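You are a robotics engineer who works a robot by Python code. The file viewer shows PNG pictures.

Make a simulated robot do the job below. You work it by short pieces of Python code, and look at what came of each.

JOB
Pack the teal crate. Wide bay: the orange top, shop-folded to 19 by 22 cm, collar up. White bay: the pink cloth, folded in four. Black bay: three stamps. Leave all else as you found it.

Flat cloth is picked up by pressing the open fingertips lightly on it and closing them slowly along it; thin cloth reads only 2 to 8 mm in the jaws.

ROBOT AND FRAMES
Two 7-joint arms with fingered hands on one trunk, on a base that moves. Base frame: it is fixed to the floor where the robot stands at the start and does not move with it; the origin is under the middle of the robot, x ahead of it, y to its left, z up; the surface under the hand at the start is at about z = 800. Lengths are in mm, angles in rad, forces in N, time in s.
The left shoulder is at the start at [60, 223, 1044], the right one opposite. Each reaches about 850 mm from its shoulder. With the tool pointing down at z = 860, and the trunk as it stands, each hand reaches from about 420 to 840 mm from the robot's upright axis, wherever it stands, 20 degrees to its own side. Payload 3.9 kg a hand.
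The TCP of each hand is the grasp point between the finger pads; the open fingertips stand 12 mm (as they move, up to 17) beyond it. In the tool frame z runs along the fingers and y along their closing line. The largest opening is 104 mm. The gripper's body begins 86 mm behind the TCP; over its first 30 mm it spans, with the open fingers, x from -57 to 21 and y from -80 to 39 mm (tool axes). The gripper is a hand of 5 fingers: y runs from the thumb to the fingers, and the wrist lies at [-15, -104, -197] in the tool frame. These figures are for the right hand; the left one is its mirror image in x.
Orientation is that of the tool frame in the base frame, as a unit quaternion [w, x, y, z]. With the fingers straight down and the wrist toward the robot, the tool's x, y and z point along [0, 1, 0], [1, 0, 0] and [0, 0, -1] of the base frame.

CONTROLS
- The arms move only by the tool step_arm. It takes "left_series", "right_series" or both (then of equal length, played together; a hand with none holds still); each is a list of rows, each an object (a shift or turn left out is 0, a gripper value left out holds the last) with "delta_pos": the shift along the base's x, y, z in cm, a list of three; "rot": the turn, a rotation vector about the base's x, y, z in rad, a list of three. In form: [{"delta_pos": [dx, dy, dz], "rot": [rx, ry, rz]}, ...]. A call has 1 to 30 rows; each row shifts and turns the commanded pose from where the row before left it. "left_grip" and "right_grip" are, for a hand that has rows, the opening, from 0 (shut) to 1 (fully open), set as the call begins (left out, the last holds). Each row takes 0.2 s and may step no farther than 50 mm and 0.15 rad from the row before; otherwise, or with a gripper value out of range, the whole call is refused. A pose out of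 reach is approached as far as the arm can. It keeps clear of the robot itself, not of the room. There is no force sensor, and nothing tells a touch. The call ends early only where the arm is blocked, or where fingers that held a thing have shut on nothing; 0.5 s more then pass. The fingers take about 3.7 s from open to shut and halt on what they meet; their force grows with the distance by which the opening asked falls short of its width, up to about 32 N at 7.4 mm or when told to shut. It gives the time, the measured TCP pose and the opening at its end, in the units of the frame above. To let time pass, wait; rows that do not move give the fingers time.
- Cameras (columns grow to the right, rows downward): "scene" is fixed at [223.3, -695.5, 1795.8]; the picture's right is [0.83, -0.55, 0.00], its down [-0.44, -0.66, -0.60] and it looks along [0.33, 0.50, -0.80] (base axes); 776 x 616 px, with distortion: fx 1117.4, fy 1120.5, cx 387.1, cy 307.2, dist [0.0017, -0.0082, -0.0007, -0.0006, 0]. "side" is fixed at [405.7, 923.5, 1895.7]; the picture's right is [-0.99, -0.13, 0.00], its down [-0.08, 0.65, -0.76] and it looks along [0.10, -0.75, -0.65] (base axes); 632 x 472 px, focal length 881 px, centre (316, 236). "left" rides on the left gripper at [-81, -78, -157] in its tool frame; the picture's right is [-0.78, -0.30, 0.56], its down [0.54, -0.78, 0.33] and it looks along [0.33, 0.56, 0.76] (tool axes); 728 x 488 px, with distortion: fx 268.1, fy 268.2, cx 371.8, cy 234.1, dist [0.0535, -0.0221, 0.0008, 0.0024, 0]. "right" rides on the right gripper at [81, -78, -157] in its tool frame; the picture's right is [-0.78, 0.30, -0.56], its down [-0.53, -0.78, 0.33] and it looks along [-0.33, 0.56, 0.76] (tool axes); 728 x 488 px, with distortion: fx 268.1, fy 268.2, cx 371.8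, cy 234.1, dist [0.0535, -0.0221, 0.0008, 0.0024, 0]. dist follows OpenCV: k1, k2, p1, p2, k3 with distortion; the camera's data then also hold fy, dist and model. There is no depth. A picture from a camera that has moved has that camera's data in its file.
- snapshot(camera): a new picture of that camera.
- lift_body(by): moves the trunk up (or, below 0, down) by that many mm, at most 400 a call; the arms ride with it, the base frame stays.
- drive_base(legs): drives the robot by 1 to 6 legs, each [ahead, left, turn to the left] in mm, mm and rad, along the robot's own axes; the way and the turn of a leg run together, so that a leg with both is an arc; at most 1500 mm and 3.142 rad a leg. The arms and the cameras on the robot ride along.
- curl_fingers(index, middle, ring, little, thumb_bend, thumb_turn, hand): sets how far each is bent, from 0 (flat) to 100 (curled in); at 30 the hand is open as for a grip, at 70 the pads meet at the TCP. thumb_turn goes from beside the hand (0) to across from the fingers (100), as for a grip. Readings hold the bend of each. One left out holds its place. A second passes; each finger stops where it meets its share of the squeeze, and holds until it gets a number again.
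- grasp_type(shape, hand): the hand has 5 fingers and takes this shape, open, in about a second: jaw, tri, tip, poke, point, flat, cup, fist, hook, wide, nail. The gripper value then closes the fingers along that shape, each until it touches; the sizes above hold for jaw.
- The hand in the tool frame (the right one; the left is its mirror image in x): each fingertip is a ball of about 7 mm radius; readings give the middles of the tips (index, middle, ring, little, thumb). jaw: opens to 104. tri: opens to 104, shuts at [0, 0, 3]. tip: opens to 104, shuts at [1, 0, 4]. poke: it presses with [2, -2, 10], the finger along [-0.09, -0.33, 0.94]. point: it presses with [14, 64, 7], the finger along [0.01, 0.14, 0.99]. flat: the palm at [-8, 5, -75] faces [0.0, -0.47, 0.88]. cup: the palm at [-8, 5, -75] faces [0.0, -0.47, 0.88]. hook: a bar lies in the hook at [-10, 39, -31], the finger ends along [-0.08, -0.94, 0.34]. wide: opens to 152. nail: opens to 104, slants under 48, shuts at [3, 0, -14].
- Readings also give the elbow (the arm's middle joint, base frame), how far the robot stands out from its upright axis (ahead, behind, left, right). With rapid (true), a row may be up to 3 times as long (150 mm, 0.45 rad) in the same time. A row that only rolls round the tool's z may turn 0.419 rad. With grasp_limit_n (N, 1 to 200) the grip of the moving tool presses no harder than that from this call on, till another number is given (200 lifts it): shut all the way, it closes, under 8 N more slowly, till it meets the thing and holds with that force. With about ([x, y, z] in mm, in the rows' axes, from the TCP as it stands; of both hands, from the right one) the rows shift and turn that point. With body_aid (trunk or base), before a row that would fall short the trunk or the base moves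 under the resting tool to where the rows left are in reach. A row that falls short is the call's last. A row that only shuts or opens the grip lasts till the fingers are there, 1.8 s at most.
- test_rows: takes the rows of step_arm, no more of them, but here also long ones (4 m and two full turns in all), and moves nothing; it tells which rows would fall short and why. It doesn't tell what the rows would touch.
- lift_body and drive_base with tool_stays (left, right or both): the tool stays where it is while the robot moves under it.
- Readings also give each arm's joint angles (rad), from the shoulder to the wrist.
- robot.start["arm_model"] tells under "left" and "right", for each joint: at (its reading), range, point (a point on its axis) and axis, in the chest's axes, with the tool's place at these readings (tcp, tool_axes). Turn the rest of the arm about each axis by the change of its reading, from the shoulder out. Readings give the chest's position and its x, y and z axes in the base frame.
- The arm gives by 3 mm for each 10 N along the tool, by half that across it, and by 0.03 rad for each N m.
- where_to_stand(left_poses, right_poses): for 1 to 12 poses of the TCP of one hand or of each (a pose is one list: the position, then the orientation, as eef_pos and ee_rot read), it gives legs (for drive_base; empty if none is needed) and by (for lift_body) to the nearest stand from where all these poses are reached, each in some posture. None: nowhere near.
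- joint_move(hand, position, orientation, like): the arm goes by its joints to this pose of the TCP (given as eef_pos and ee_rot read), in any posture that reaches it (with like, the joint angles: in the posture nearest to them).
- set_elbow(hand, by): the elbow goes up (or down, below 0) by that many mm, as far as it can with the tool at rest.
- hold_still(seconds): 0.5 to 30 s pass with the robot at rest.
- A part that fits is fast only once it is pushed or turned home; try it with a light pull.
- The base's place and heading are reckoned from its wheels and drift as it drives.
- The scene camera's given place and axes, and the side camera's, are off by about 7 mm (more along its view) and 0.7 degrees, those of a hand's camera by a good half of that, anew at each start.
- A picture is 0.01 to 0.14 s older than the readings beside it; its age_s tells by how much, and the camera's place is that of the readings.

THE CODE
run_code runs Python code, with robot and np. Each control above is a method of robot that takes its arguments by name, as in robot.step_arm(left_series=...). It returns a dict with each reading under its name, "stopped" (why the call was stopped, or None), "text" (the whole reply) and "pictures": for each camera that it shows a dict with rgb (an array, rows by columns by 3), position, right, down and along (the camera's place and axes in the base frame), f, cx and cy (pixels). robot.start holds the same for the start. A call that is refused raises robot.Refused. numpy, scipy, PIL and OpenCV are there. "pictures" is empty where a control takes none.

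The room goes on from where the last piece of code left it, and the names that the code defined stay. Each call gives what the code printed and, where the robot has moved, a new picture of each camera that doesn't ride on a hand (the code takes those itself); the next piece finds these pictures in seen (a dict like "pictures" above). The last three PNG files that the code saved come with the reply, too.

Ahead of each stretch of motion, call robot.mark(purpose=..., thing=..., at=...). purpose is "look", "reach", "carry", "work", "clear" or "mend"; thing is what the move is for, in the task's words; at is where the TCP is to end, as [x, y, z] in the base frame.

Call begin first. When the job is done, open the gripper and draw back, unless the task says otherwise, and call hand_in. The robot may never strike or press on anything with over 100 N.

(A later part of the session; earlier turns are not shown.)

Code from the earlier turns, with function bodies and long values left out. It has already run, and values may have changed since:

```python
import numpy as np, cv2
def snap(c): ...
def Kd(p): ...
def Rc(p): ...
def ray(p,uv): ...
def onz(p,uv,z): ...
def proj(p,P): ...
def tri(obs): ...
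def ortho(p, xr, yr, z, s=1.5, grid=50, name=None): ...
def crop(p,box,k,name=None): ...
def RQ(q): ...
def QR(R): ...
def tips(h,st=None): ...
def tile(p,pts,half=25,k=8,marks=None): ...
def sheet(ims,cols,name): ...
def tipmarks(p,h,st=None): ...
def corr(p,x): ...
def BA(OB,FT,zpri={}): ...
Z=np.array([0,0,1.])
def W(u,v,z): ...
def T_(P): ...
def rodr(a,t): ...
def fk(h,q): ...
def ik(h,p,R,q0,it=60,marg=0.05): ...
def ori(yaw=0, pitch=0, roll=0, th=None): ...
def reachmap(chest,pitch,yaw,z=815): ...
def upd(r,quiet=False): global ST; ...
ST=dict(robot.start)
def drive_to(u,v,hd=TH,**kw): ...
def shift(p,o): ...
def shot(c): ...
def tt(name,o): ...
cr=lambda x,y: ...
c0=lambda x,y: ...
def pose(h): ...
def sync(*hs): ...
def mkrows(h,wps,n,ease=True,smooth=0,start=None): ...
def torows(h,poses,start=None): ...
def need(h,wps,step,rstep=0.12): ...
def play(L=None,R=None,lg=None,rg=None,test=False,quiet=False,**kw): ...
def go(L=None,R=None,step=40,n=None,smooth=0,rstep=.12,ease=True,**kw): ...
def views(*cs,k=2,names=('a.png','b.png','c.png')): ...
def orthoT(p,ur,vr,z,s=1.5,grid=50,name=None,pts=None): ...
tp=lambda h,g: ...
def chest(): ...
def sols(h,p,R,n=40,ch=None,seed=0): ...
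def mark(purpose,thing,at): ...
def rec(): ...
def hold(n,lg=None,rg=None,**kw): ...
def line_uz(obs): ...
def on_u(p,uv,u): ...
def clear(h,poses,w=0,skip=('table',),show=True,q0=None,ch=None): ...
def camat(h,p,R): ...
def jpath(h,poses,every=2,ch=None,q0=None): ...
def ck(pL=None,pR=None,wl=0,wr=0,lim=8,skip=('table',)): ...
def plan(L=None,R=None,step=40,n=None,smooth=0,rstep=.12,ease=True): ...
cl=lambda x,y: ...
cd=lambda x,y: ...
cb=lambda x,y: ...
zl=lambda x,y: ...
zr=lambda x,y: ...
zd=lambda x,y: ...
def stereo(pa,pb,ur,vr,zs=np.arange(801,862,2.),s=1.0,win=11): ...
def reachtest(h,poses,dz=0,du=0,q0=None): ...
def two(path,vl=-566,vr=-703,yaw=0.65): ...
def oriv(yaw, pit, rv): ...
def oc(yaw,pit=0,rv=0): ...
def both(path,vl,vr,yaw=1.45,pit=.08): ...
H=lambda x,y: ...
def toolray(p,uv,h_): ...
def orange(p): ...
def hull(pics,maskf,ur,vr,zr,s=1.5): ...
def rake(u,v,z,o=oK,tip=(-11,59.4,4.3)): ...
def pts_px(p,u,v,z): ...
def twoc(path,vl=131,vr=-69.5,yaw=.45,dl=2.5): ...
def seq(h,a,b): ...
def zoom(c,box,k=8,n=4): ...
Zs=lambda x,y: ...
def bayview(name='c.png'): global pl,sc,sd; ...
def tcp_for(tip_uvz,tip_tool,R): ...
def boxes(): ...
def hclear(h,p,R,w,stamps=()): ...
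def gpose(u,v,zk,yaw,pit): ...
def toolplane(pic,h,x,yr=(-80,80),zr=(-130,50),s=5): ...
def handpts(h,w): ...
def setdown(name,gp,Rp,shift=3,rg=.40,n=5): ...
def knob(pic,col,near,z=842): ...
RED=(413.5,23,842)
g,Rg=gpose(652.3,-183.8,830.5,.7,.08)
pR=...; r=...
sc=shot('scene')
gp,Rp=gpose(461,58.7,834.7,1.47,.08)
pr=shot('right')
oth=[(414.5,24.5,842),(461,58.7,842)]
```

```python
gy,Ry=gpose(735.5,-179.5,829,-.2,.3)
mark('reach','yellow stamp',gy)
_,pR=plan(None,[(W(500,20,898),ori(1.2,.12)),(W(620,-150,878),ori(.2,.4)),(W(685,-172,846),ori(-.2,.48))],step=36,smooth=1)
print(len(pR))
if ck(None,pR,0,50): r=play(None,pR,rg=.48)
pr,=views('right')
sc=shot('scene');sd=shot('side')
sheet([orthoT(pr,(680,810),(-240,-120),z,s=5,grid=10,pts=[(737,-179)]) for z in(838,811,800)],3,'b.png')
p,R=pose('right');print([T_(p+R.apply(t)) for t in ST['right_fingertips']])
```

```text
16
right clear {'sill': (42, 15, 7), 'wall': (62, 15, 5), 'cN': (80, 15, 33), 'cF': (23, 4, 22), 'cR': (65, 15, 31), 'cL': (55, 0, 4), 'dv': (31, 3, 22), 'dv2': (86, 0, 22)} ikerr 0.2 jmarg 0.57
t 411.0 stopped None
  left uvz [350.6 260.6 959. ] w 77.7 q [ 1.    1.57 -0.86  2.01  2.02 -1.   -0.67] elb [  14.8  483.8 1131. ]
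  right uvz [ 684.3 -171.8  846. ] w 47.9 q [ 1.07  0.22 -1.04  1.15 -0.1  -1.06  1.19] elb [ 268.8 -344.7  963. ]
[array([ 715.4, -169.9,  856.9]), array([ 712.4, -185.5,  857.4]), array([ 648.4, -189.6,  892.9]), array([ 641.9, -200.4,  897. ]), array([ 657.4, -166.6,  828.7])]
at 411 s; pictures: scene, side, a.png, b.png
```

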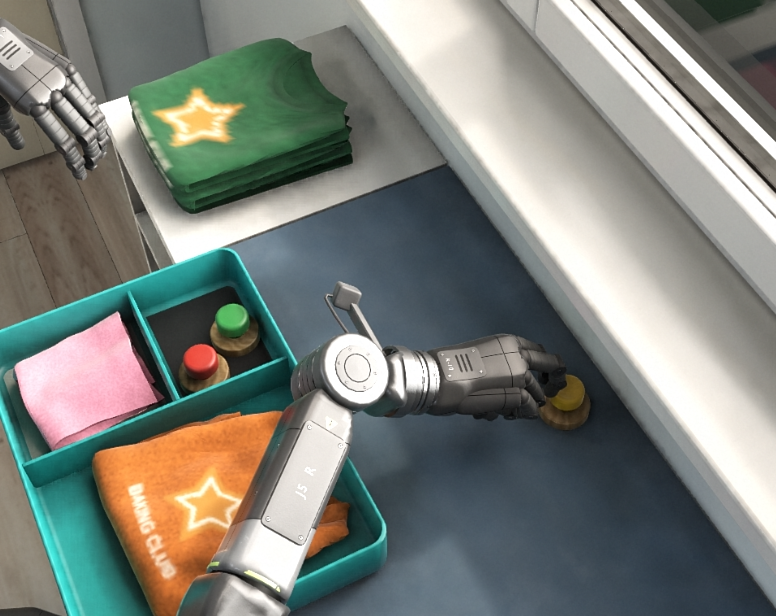

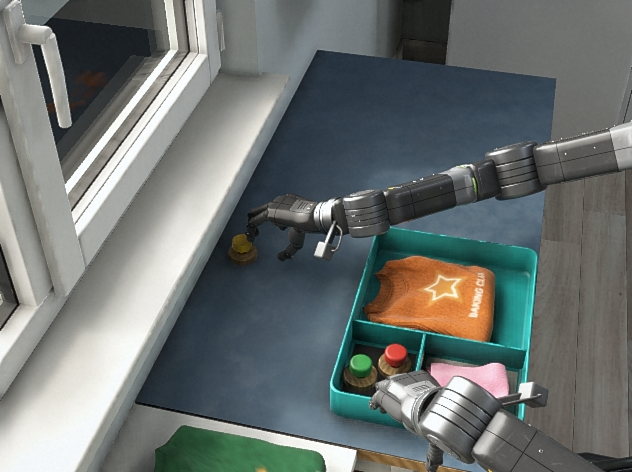

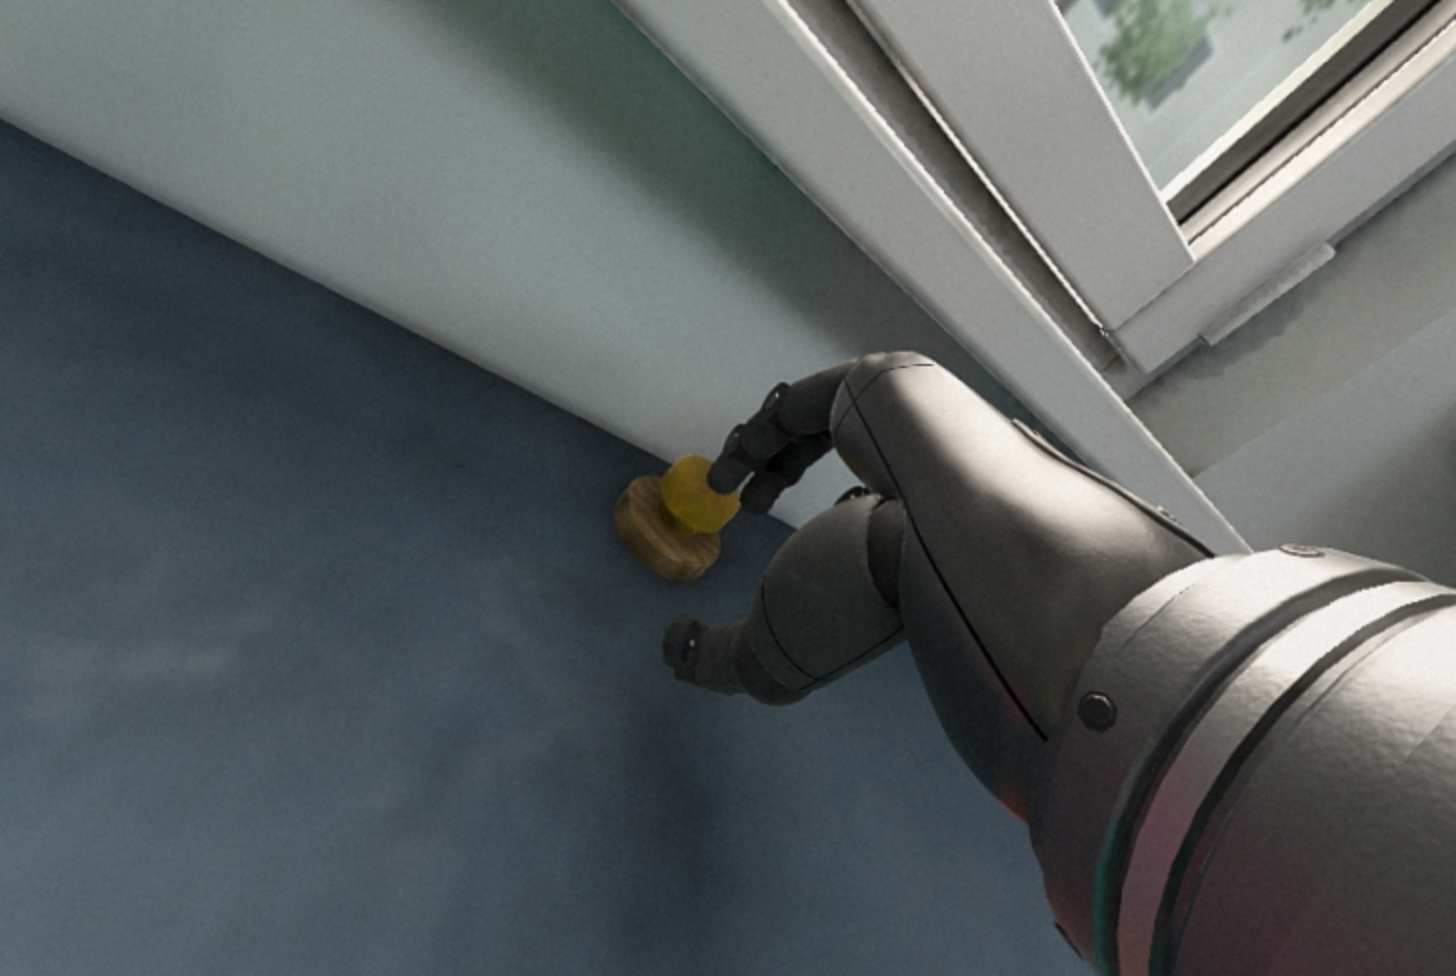

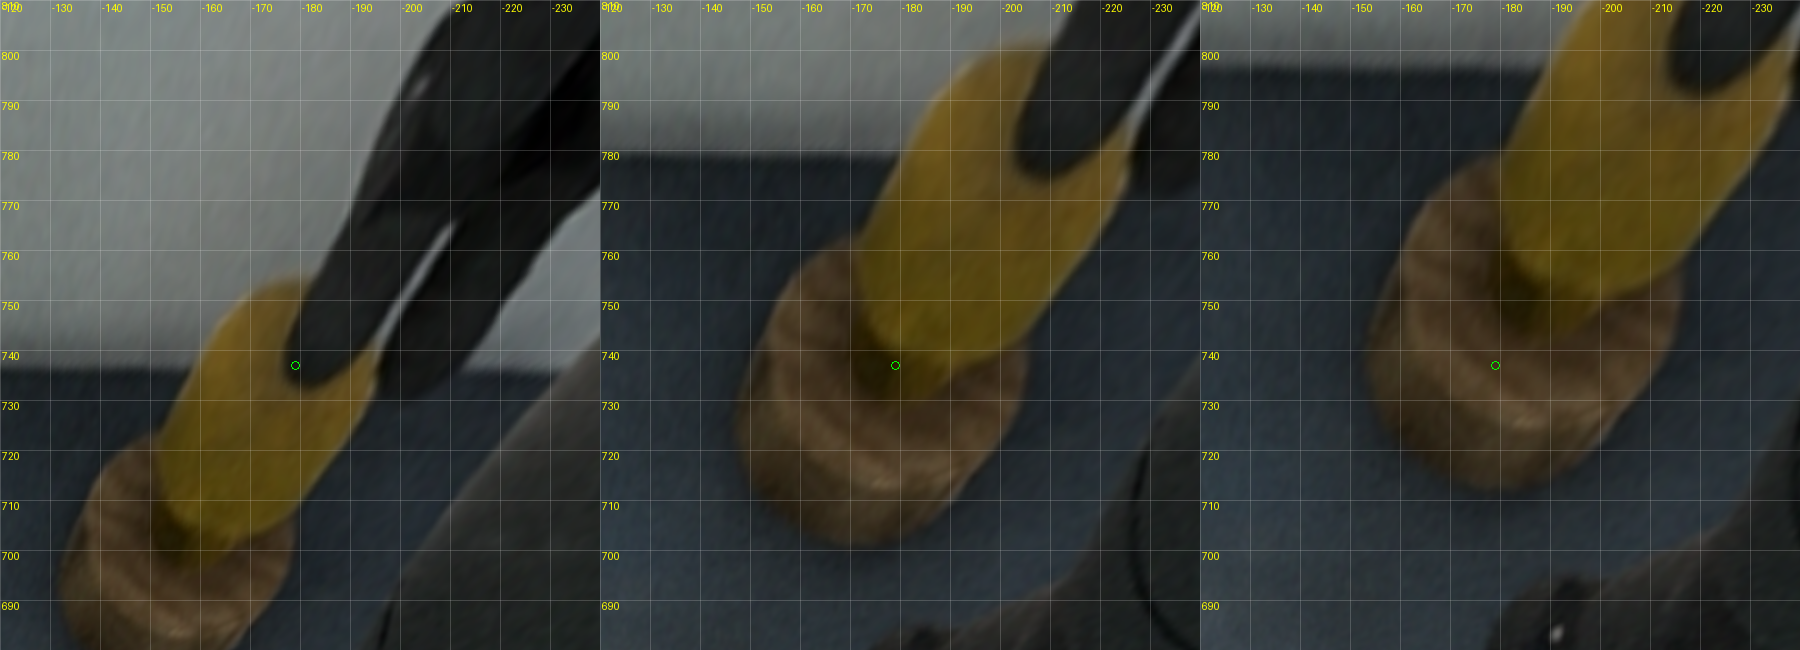

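```python
gy,Ry=gpose(737,-179.5,830,-.2,.3)
mark('reach','yellow stamp',gy)
_,pR=plan(None,[(W(735,-179,843),ori(-.2,.46)),(gy,Ry)],n=8,smooth=0)
if ck(None,pR,0,49,lim=3):
    r=play(None,pR)
    p,R=pose('right');print([T_(p+R.apply(t)) for t in ST['right_fingertips']])
    if not r['stopped']:
        r=hold(1,rg=0,grasp_limit_n=10)
        p,R=pose('right');print([T_(p+R.apply(t)) for t in ST['right_fingertips']])
pr,=views('right')
zoom('side',(210,190,330,290),8,3).save('b.png')
```

```text
right clear {'sill': (6, 5, 15), 'wall': (5, 7, 6), 'cN': (80, 0, 33), 'cF': (59, 0, 28), 'cR': (65, 0, 32), 'dv': (99, 0, 29)} ikerr 0.3 jmarg 0.43
t 413.1 stopped None
  left uvz [350.7 260.7 958.9] w 77.7 q [ 1.    1.57 -0.86  2.01  2.02 -1.   -0.67] elb [  14.8  483.8 1131. ]
  right uvz [ 736.4 -178.4  833.5] w 47.9 q [ 1.25  0.02 -0.96  0.58  0.15 -0.85  0.94] elb [ 298.9 -280.4 1015. ]
[array([ 769. , -176.7,  838.9]), array([ 766. , -192.3,  839.3]), array([ 709.2, -198. ,  885.2]), array([ 703.4, -209. ,  889.9]), array([ 707. , -172.6,  821.4])]
t 414.8 stopped None
  left uvz [350.6 260.7 958.9] w 77.7 q [ 1.    1.57 -0.86  2.01  2.02 -1.   -0.67] elb [  14.8  483.8 1131. ]
  right uvz [ 736.3 -178.9  833.4] w 27.6 q [ 1.25  0.02 -0.96  0.58  0.15 -0.85  0.94] elb [ 298.9 -280.4 1015. ]
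[array([ 758.3, -174.4,  835.8]), array([ 757.4, -191.9,  836.9]), array([ 707.3, -198. ,  889.5]), array([ 702.6, -207.9,  894.4]), array([ 716.6, -174.8,  824.7])]
at 415 s; pictures: scene, side, a.png, b.png
```

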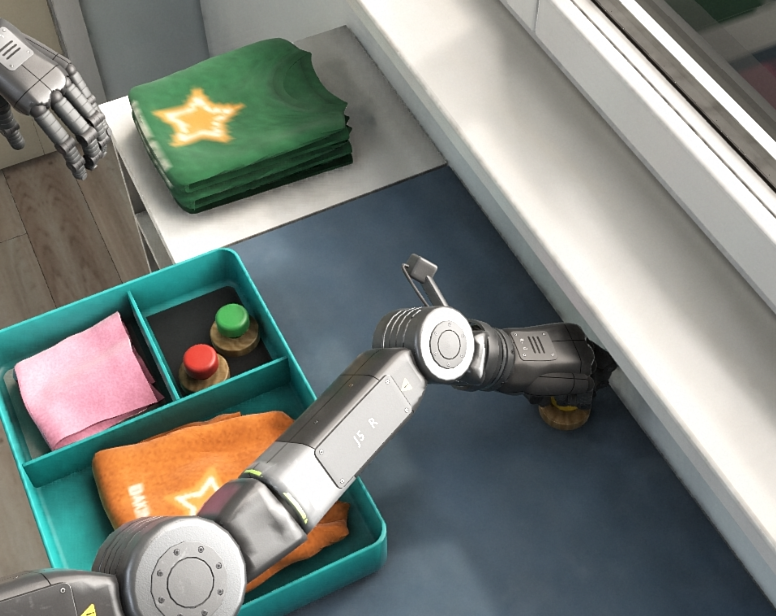

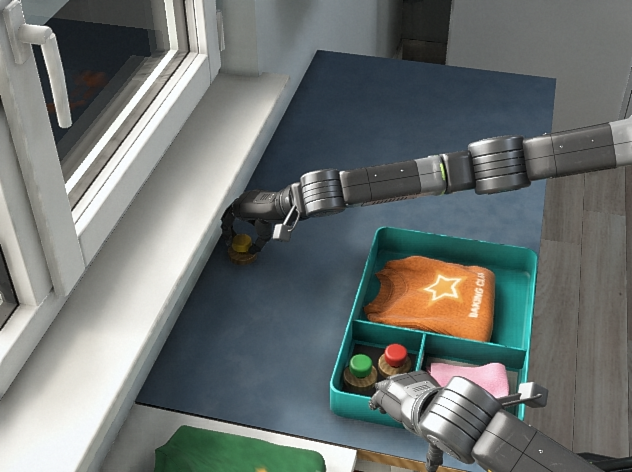

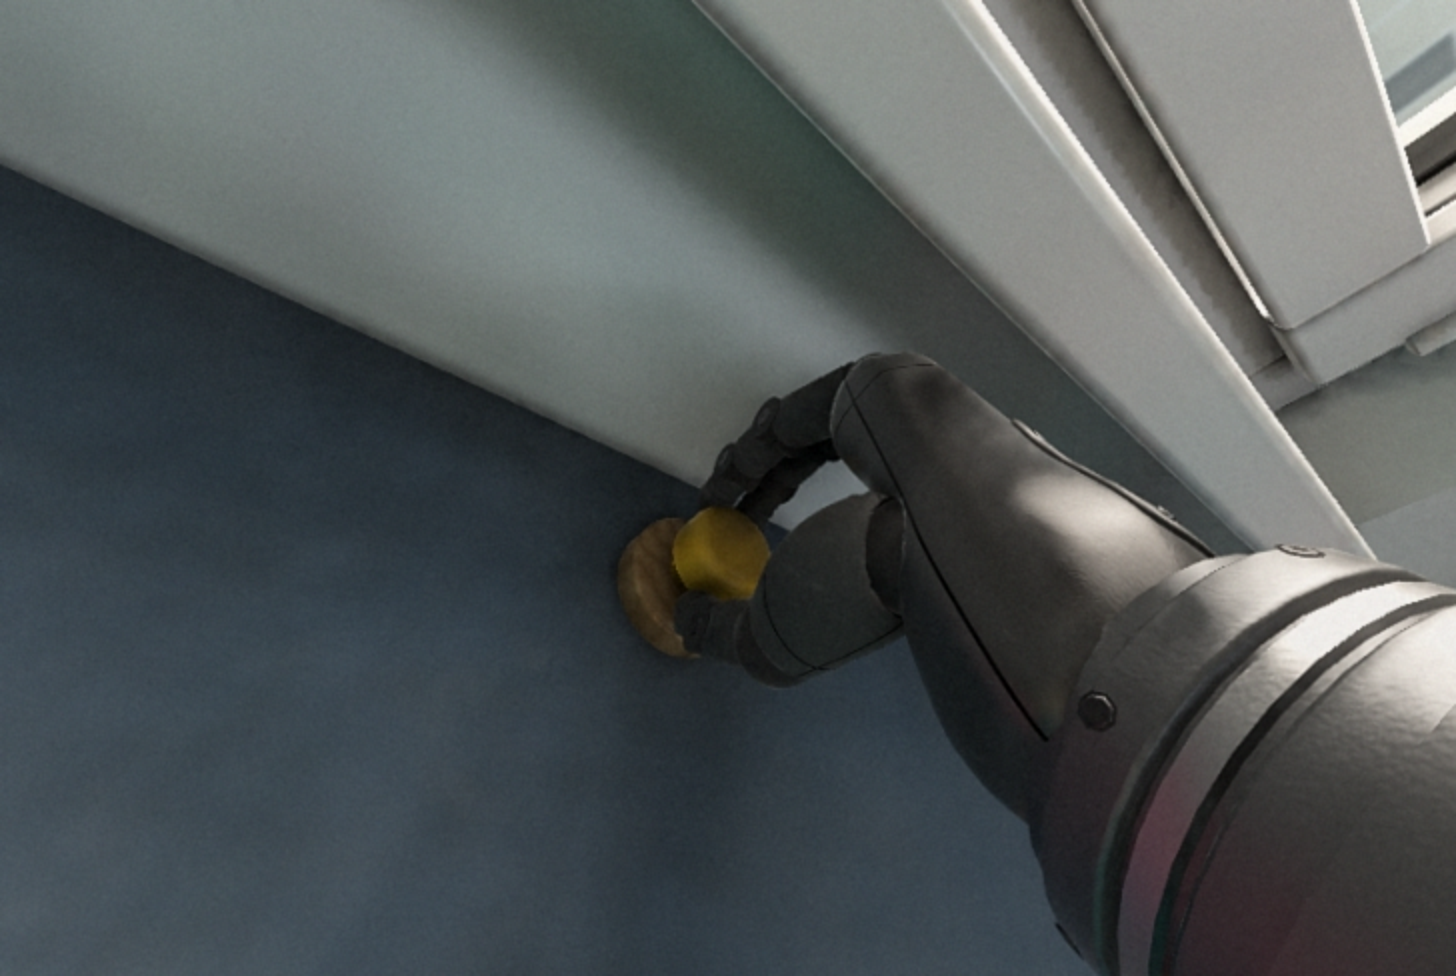

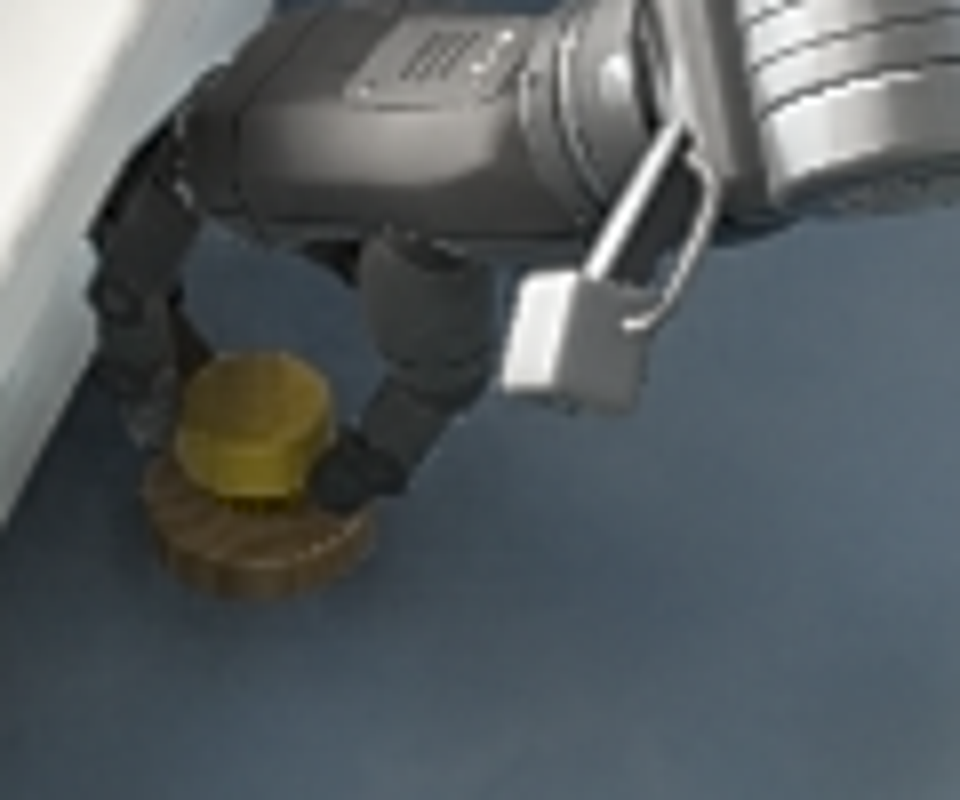

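```python
gp,Rp=gpose(413,93,834.2,1.2,.3)
mark('carry','yellow stamp',gp)
_,a=plan(None,[(W(729,-177.5,837.5),Ry)],n=2)
b=mkrows('right',[(W(690,-168,846),ori(-.15,.3)),(W(600,-90,920),ori(.4,.3)),(W(440,75,922),Rp),(gp+60*Z,Rp)],18,smooth=1,start=a[-1])
if ck(None,a+b,0,28,lim=3): r=play(None,a+b)
print(ST['right_fingertips'])
pl,pr=views('left','right')
sheet([toolplane(pl,'right',0),orthoT(pr,(360,520),(-50,160),815,s=4,grid=10)],2,'c.png')
```

```text
right clear {'sill': (6, 1, 15), 'wall': (14, 0, 7), 'cN': (82, 19, 33), 'cF': (49, 13, 22), 'cR': (70, 19, 33), 'cL': (42, 19, 0), 'dv': (55, 13, 22), 'dv2': (39, 19, 22), 'green': (112, 19, 4)} ikerr 0.1 jmarg 0.44
t 419.4 stopped None
  left uvz [350.5 260.6 959. ] w 77.7 q [ 1.    1.56 -0.86  2.01  2.02 -1.   -0.66] elb [  15.8  483.9 1131. ]
  right uvz [412.1  92.3 896.6] w 26.6 q [ 1.12  0.21 -1.18  1.7   0.96 -0.93  0.14] elb [ 277.2 -339.6  975. ]
[[8.5, 18.6, 4.4], [-9.1, 22.0, 4.1], [-24.1, -4.4, -65.3], [-36.8, -6.3, -71.2], [-0.9, -21.0, 2.9]]
at 419 s; pictures: scene, side, a.png, b.png, c.png
```

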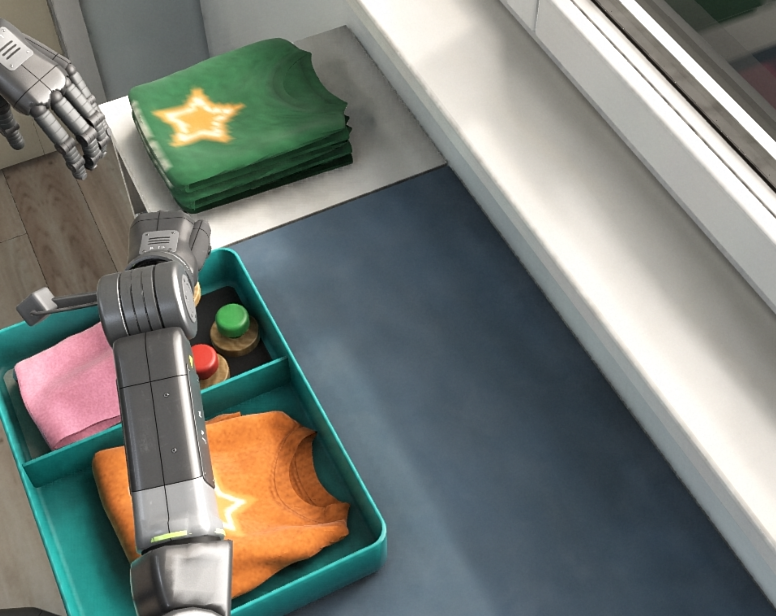

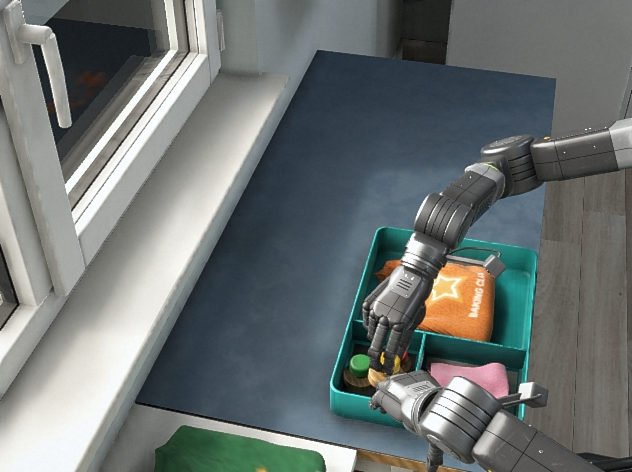

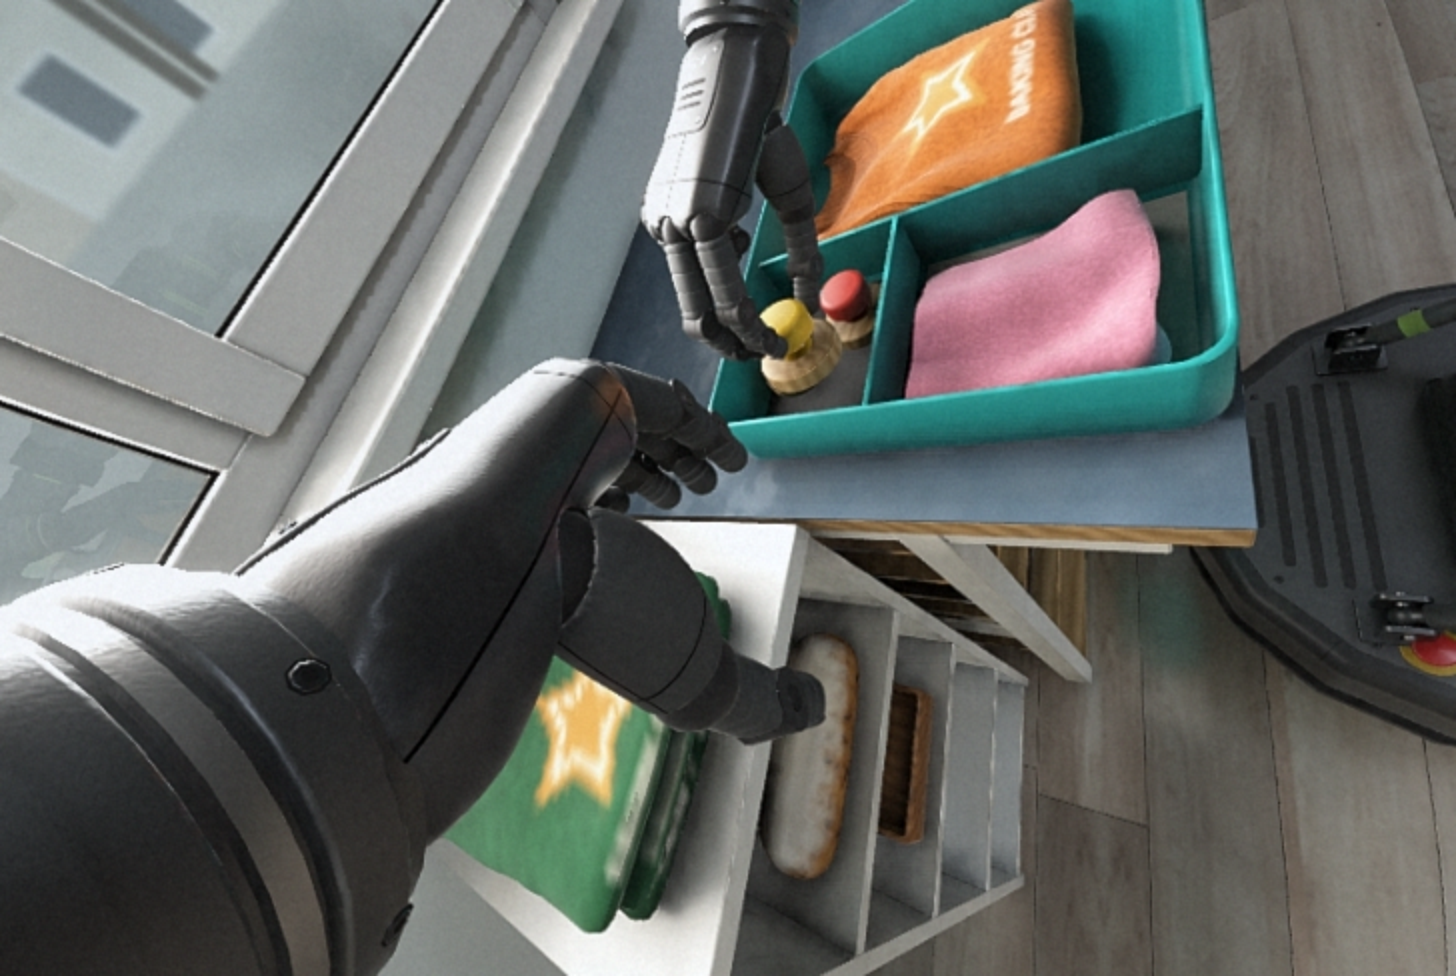

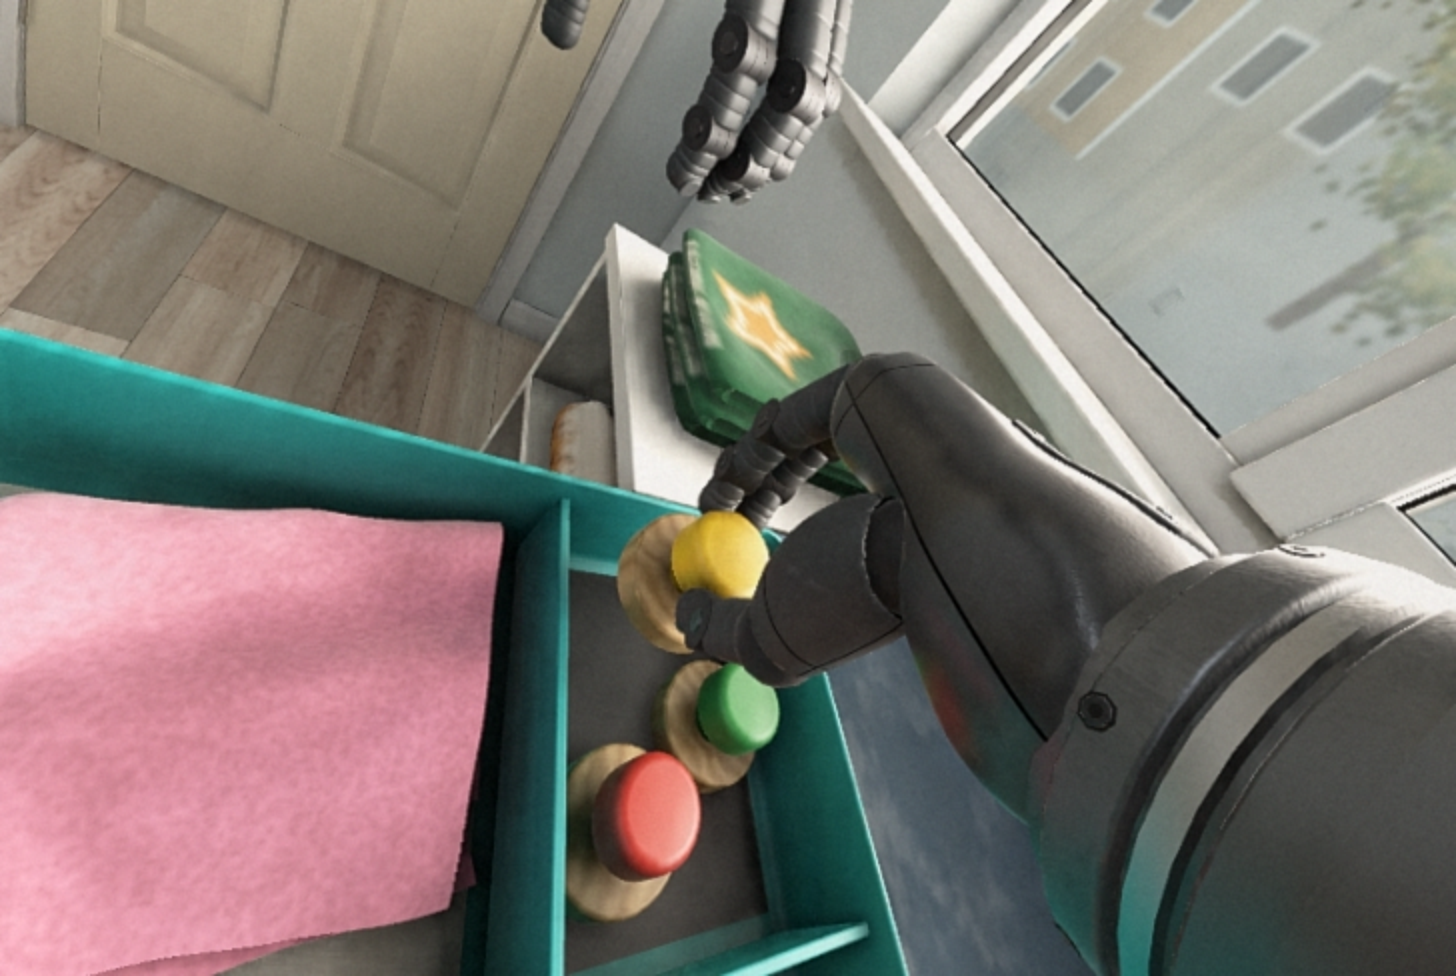

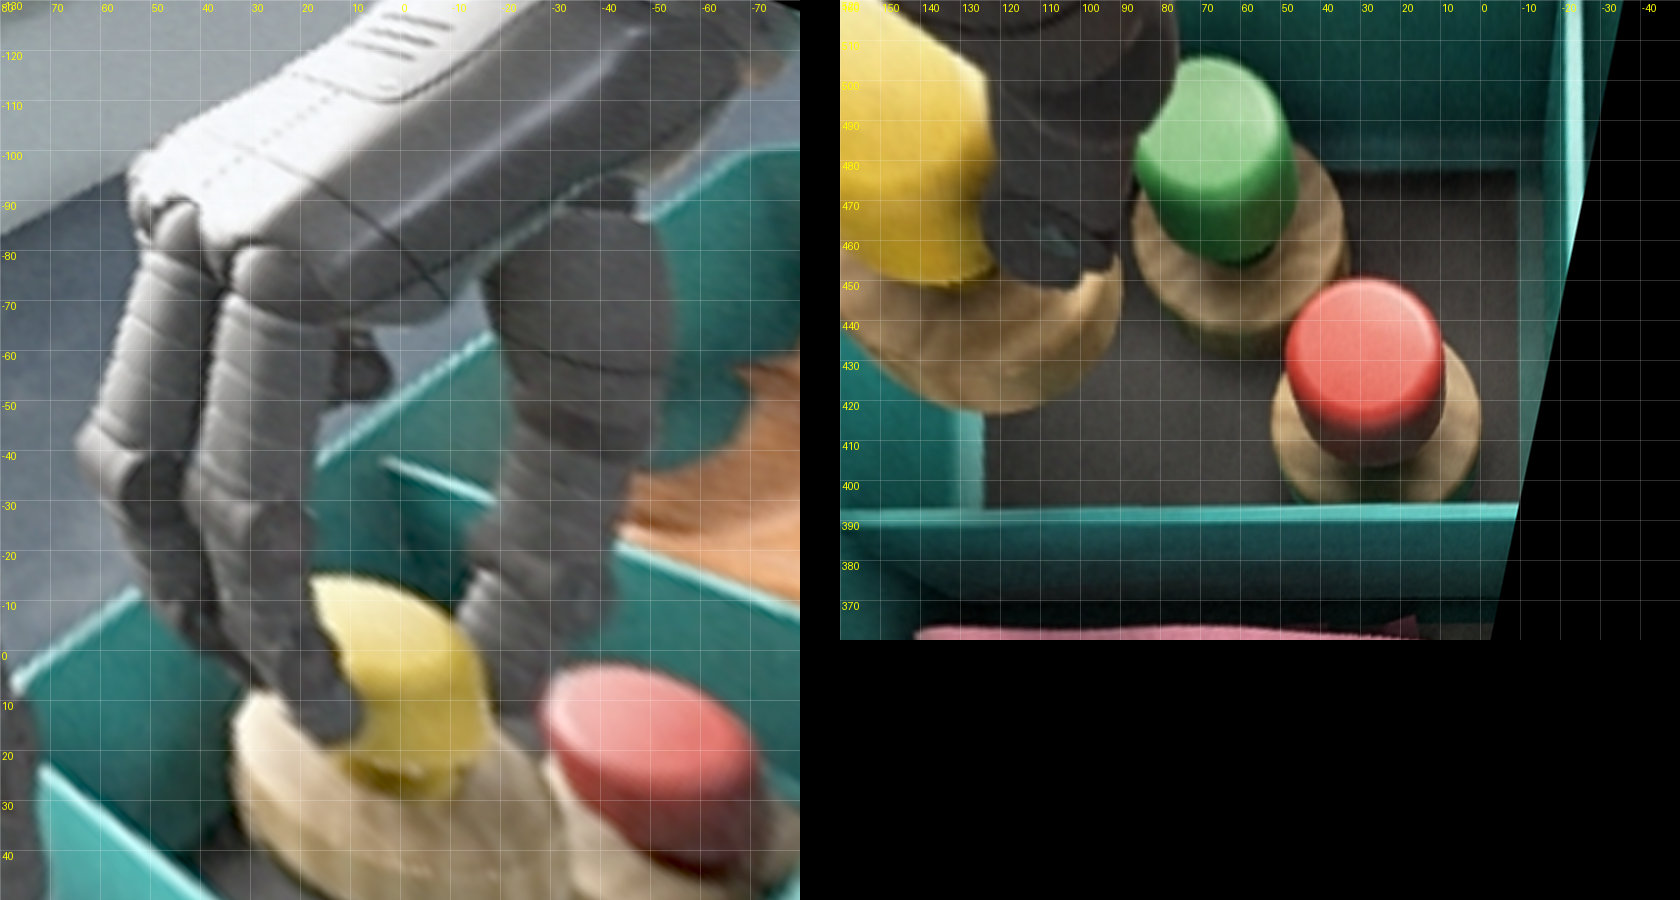

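```python
circ=[(413+26*np.cos(a),93+26*np.sin(a)) for a in np.linspace(0,6.28,16)]
sheet([orthoT(p,(370,460),(50,140),z,s=6,grid=10,pts=circ) for p in(pr,pl) for z in(863.5,875)],2,'c.png')
```

```text
at 419 s; pictures: c.png
```

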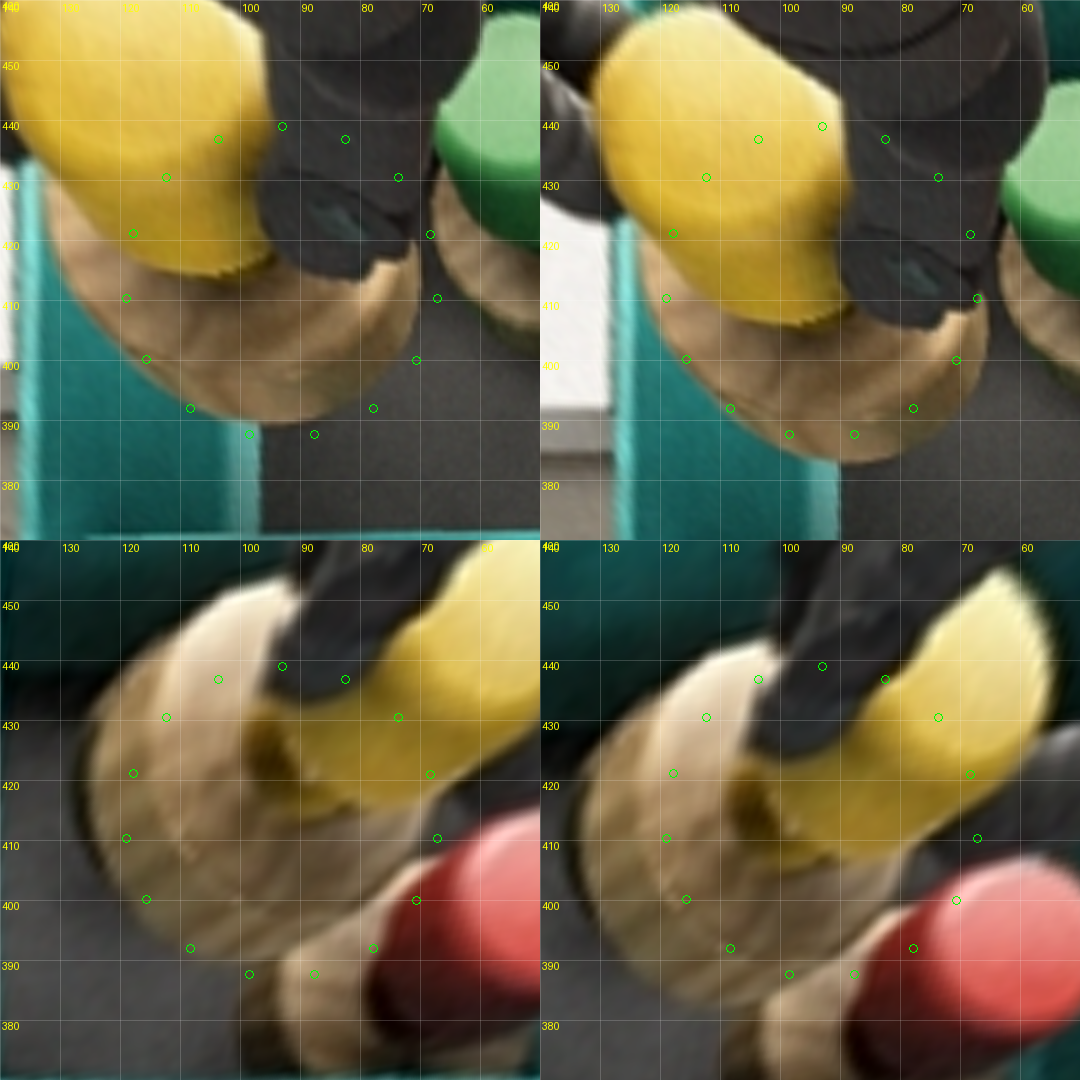

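```python
gp,Rp=gpose(413,92.5,835,1.2,.3);print(T_(gp))
ok=setdown('yellow stamp',gp,Rp,shift=0)
if ok:
    e=W(380,-380,990)
    mark('clear','yellow stamp',e)
    _,pR=plan(None,[(W(410,80,935),Rp),(W(395,-100,985),ori(.9,.2)),(e,ori(.5,.15))],step=40,smooth=1)
    if ck(None,pR,0,104): r=play(None,pR,rg=1)
pl,pr=views('left','right')
sc=shot('scene');sd=shot('side')
sheet([orthoT(p,(190,520),(-280,170),z,s=2.2,grid=20) for p,z in((sc,830),(sd,830))],1,'c.png')
```

```text
[412.7  91.6 838.1]
right clear {'cN': (65, 4, 33), 'cF': (40, 4, 20), 'cR': (54, 4, 32), 'cL': (10, 4, 5), 'dv': (55, 4, 25), 'dv2': (8, 4, 24), 'green': (100, 4, 6)} ikerr 0.3 jmarg 0.61
t 420.8 stopped None
  left uvz [349.8 260.8 959.3] w 77.7 q [ 1.    1.56 -0.86  2.01  2.02 -1.   -0.67] elb [  14.8  483.8 1131. ]
  right uvz [412.3  91.9 840.8] w 26.6 q [ 1.03  0.21 -1.23  1.64  0.91 -0.83  0.08] elb [ 260.4 -341.8  949. ]
right clear {'cN': (64, 3, 33), 'cF': (40, 3, 20), 'cR': (54, 3, 32), 'cL': (5, 3, 5), 'dv': (52, 3, 25), 'dv2': (6, 3, 24), 'green': (96, 3, 6)} ikerr 0.4 jmarg 0.61
t 423.6 stopped None
  left uvz [350.4 260.8 958.8] w 77.7 q [ 1.    1.56 -0.86  2.01  2.02 -1.   -0.67] elb [  15.8  483.9 1131. ]
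  right uvz [412.5  91.8 887.8] w 41.3 q [ 1.12  0.21 -1.2   1.7   0.95 -0.91  0.13] elb [ 275.6 -341.8  973. ]
right clear {'cN': (100, 0, 33), 'cF': (80, 0, 1), 'cR': (88, 0, 33), 'cL': (61, 0, 0), 'dv': (55, 0, 23), 'dv2': (34, 0, 22), 'green': (99, 0, 0)} ikerr 0.0 jmarg 0.26
t 427.4 stopped None
  left uvz [349.4 259.6 959.8] w 77.7 q [ 0.99  1.56 -0.87  2.01  2.02 -1.   -0.67] elb [  14.8  483.8 1132. ]
  right uvz [ 380.3 -381.1  989.5] w 96.9 q [ 0.94  1.55 -0.72  2.18  1.51 -0.91  0.17] elb [  16.4 -617.9 1130. ]
at 432 s; pictures: scene, side, a.png, b.png, c.png
```

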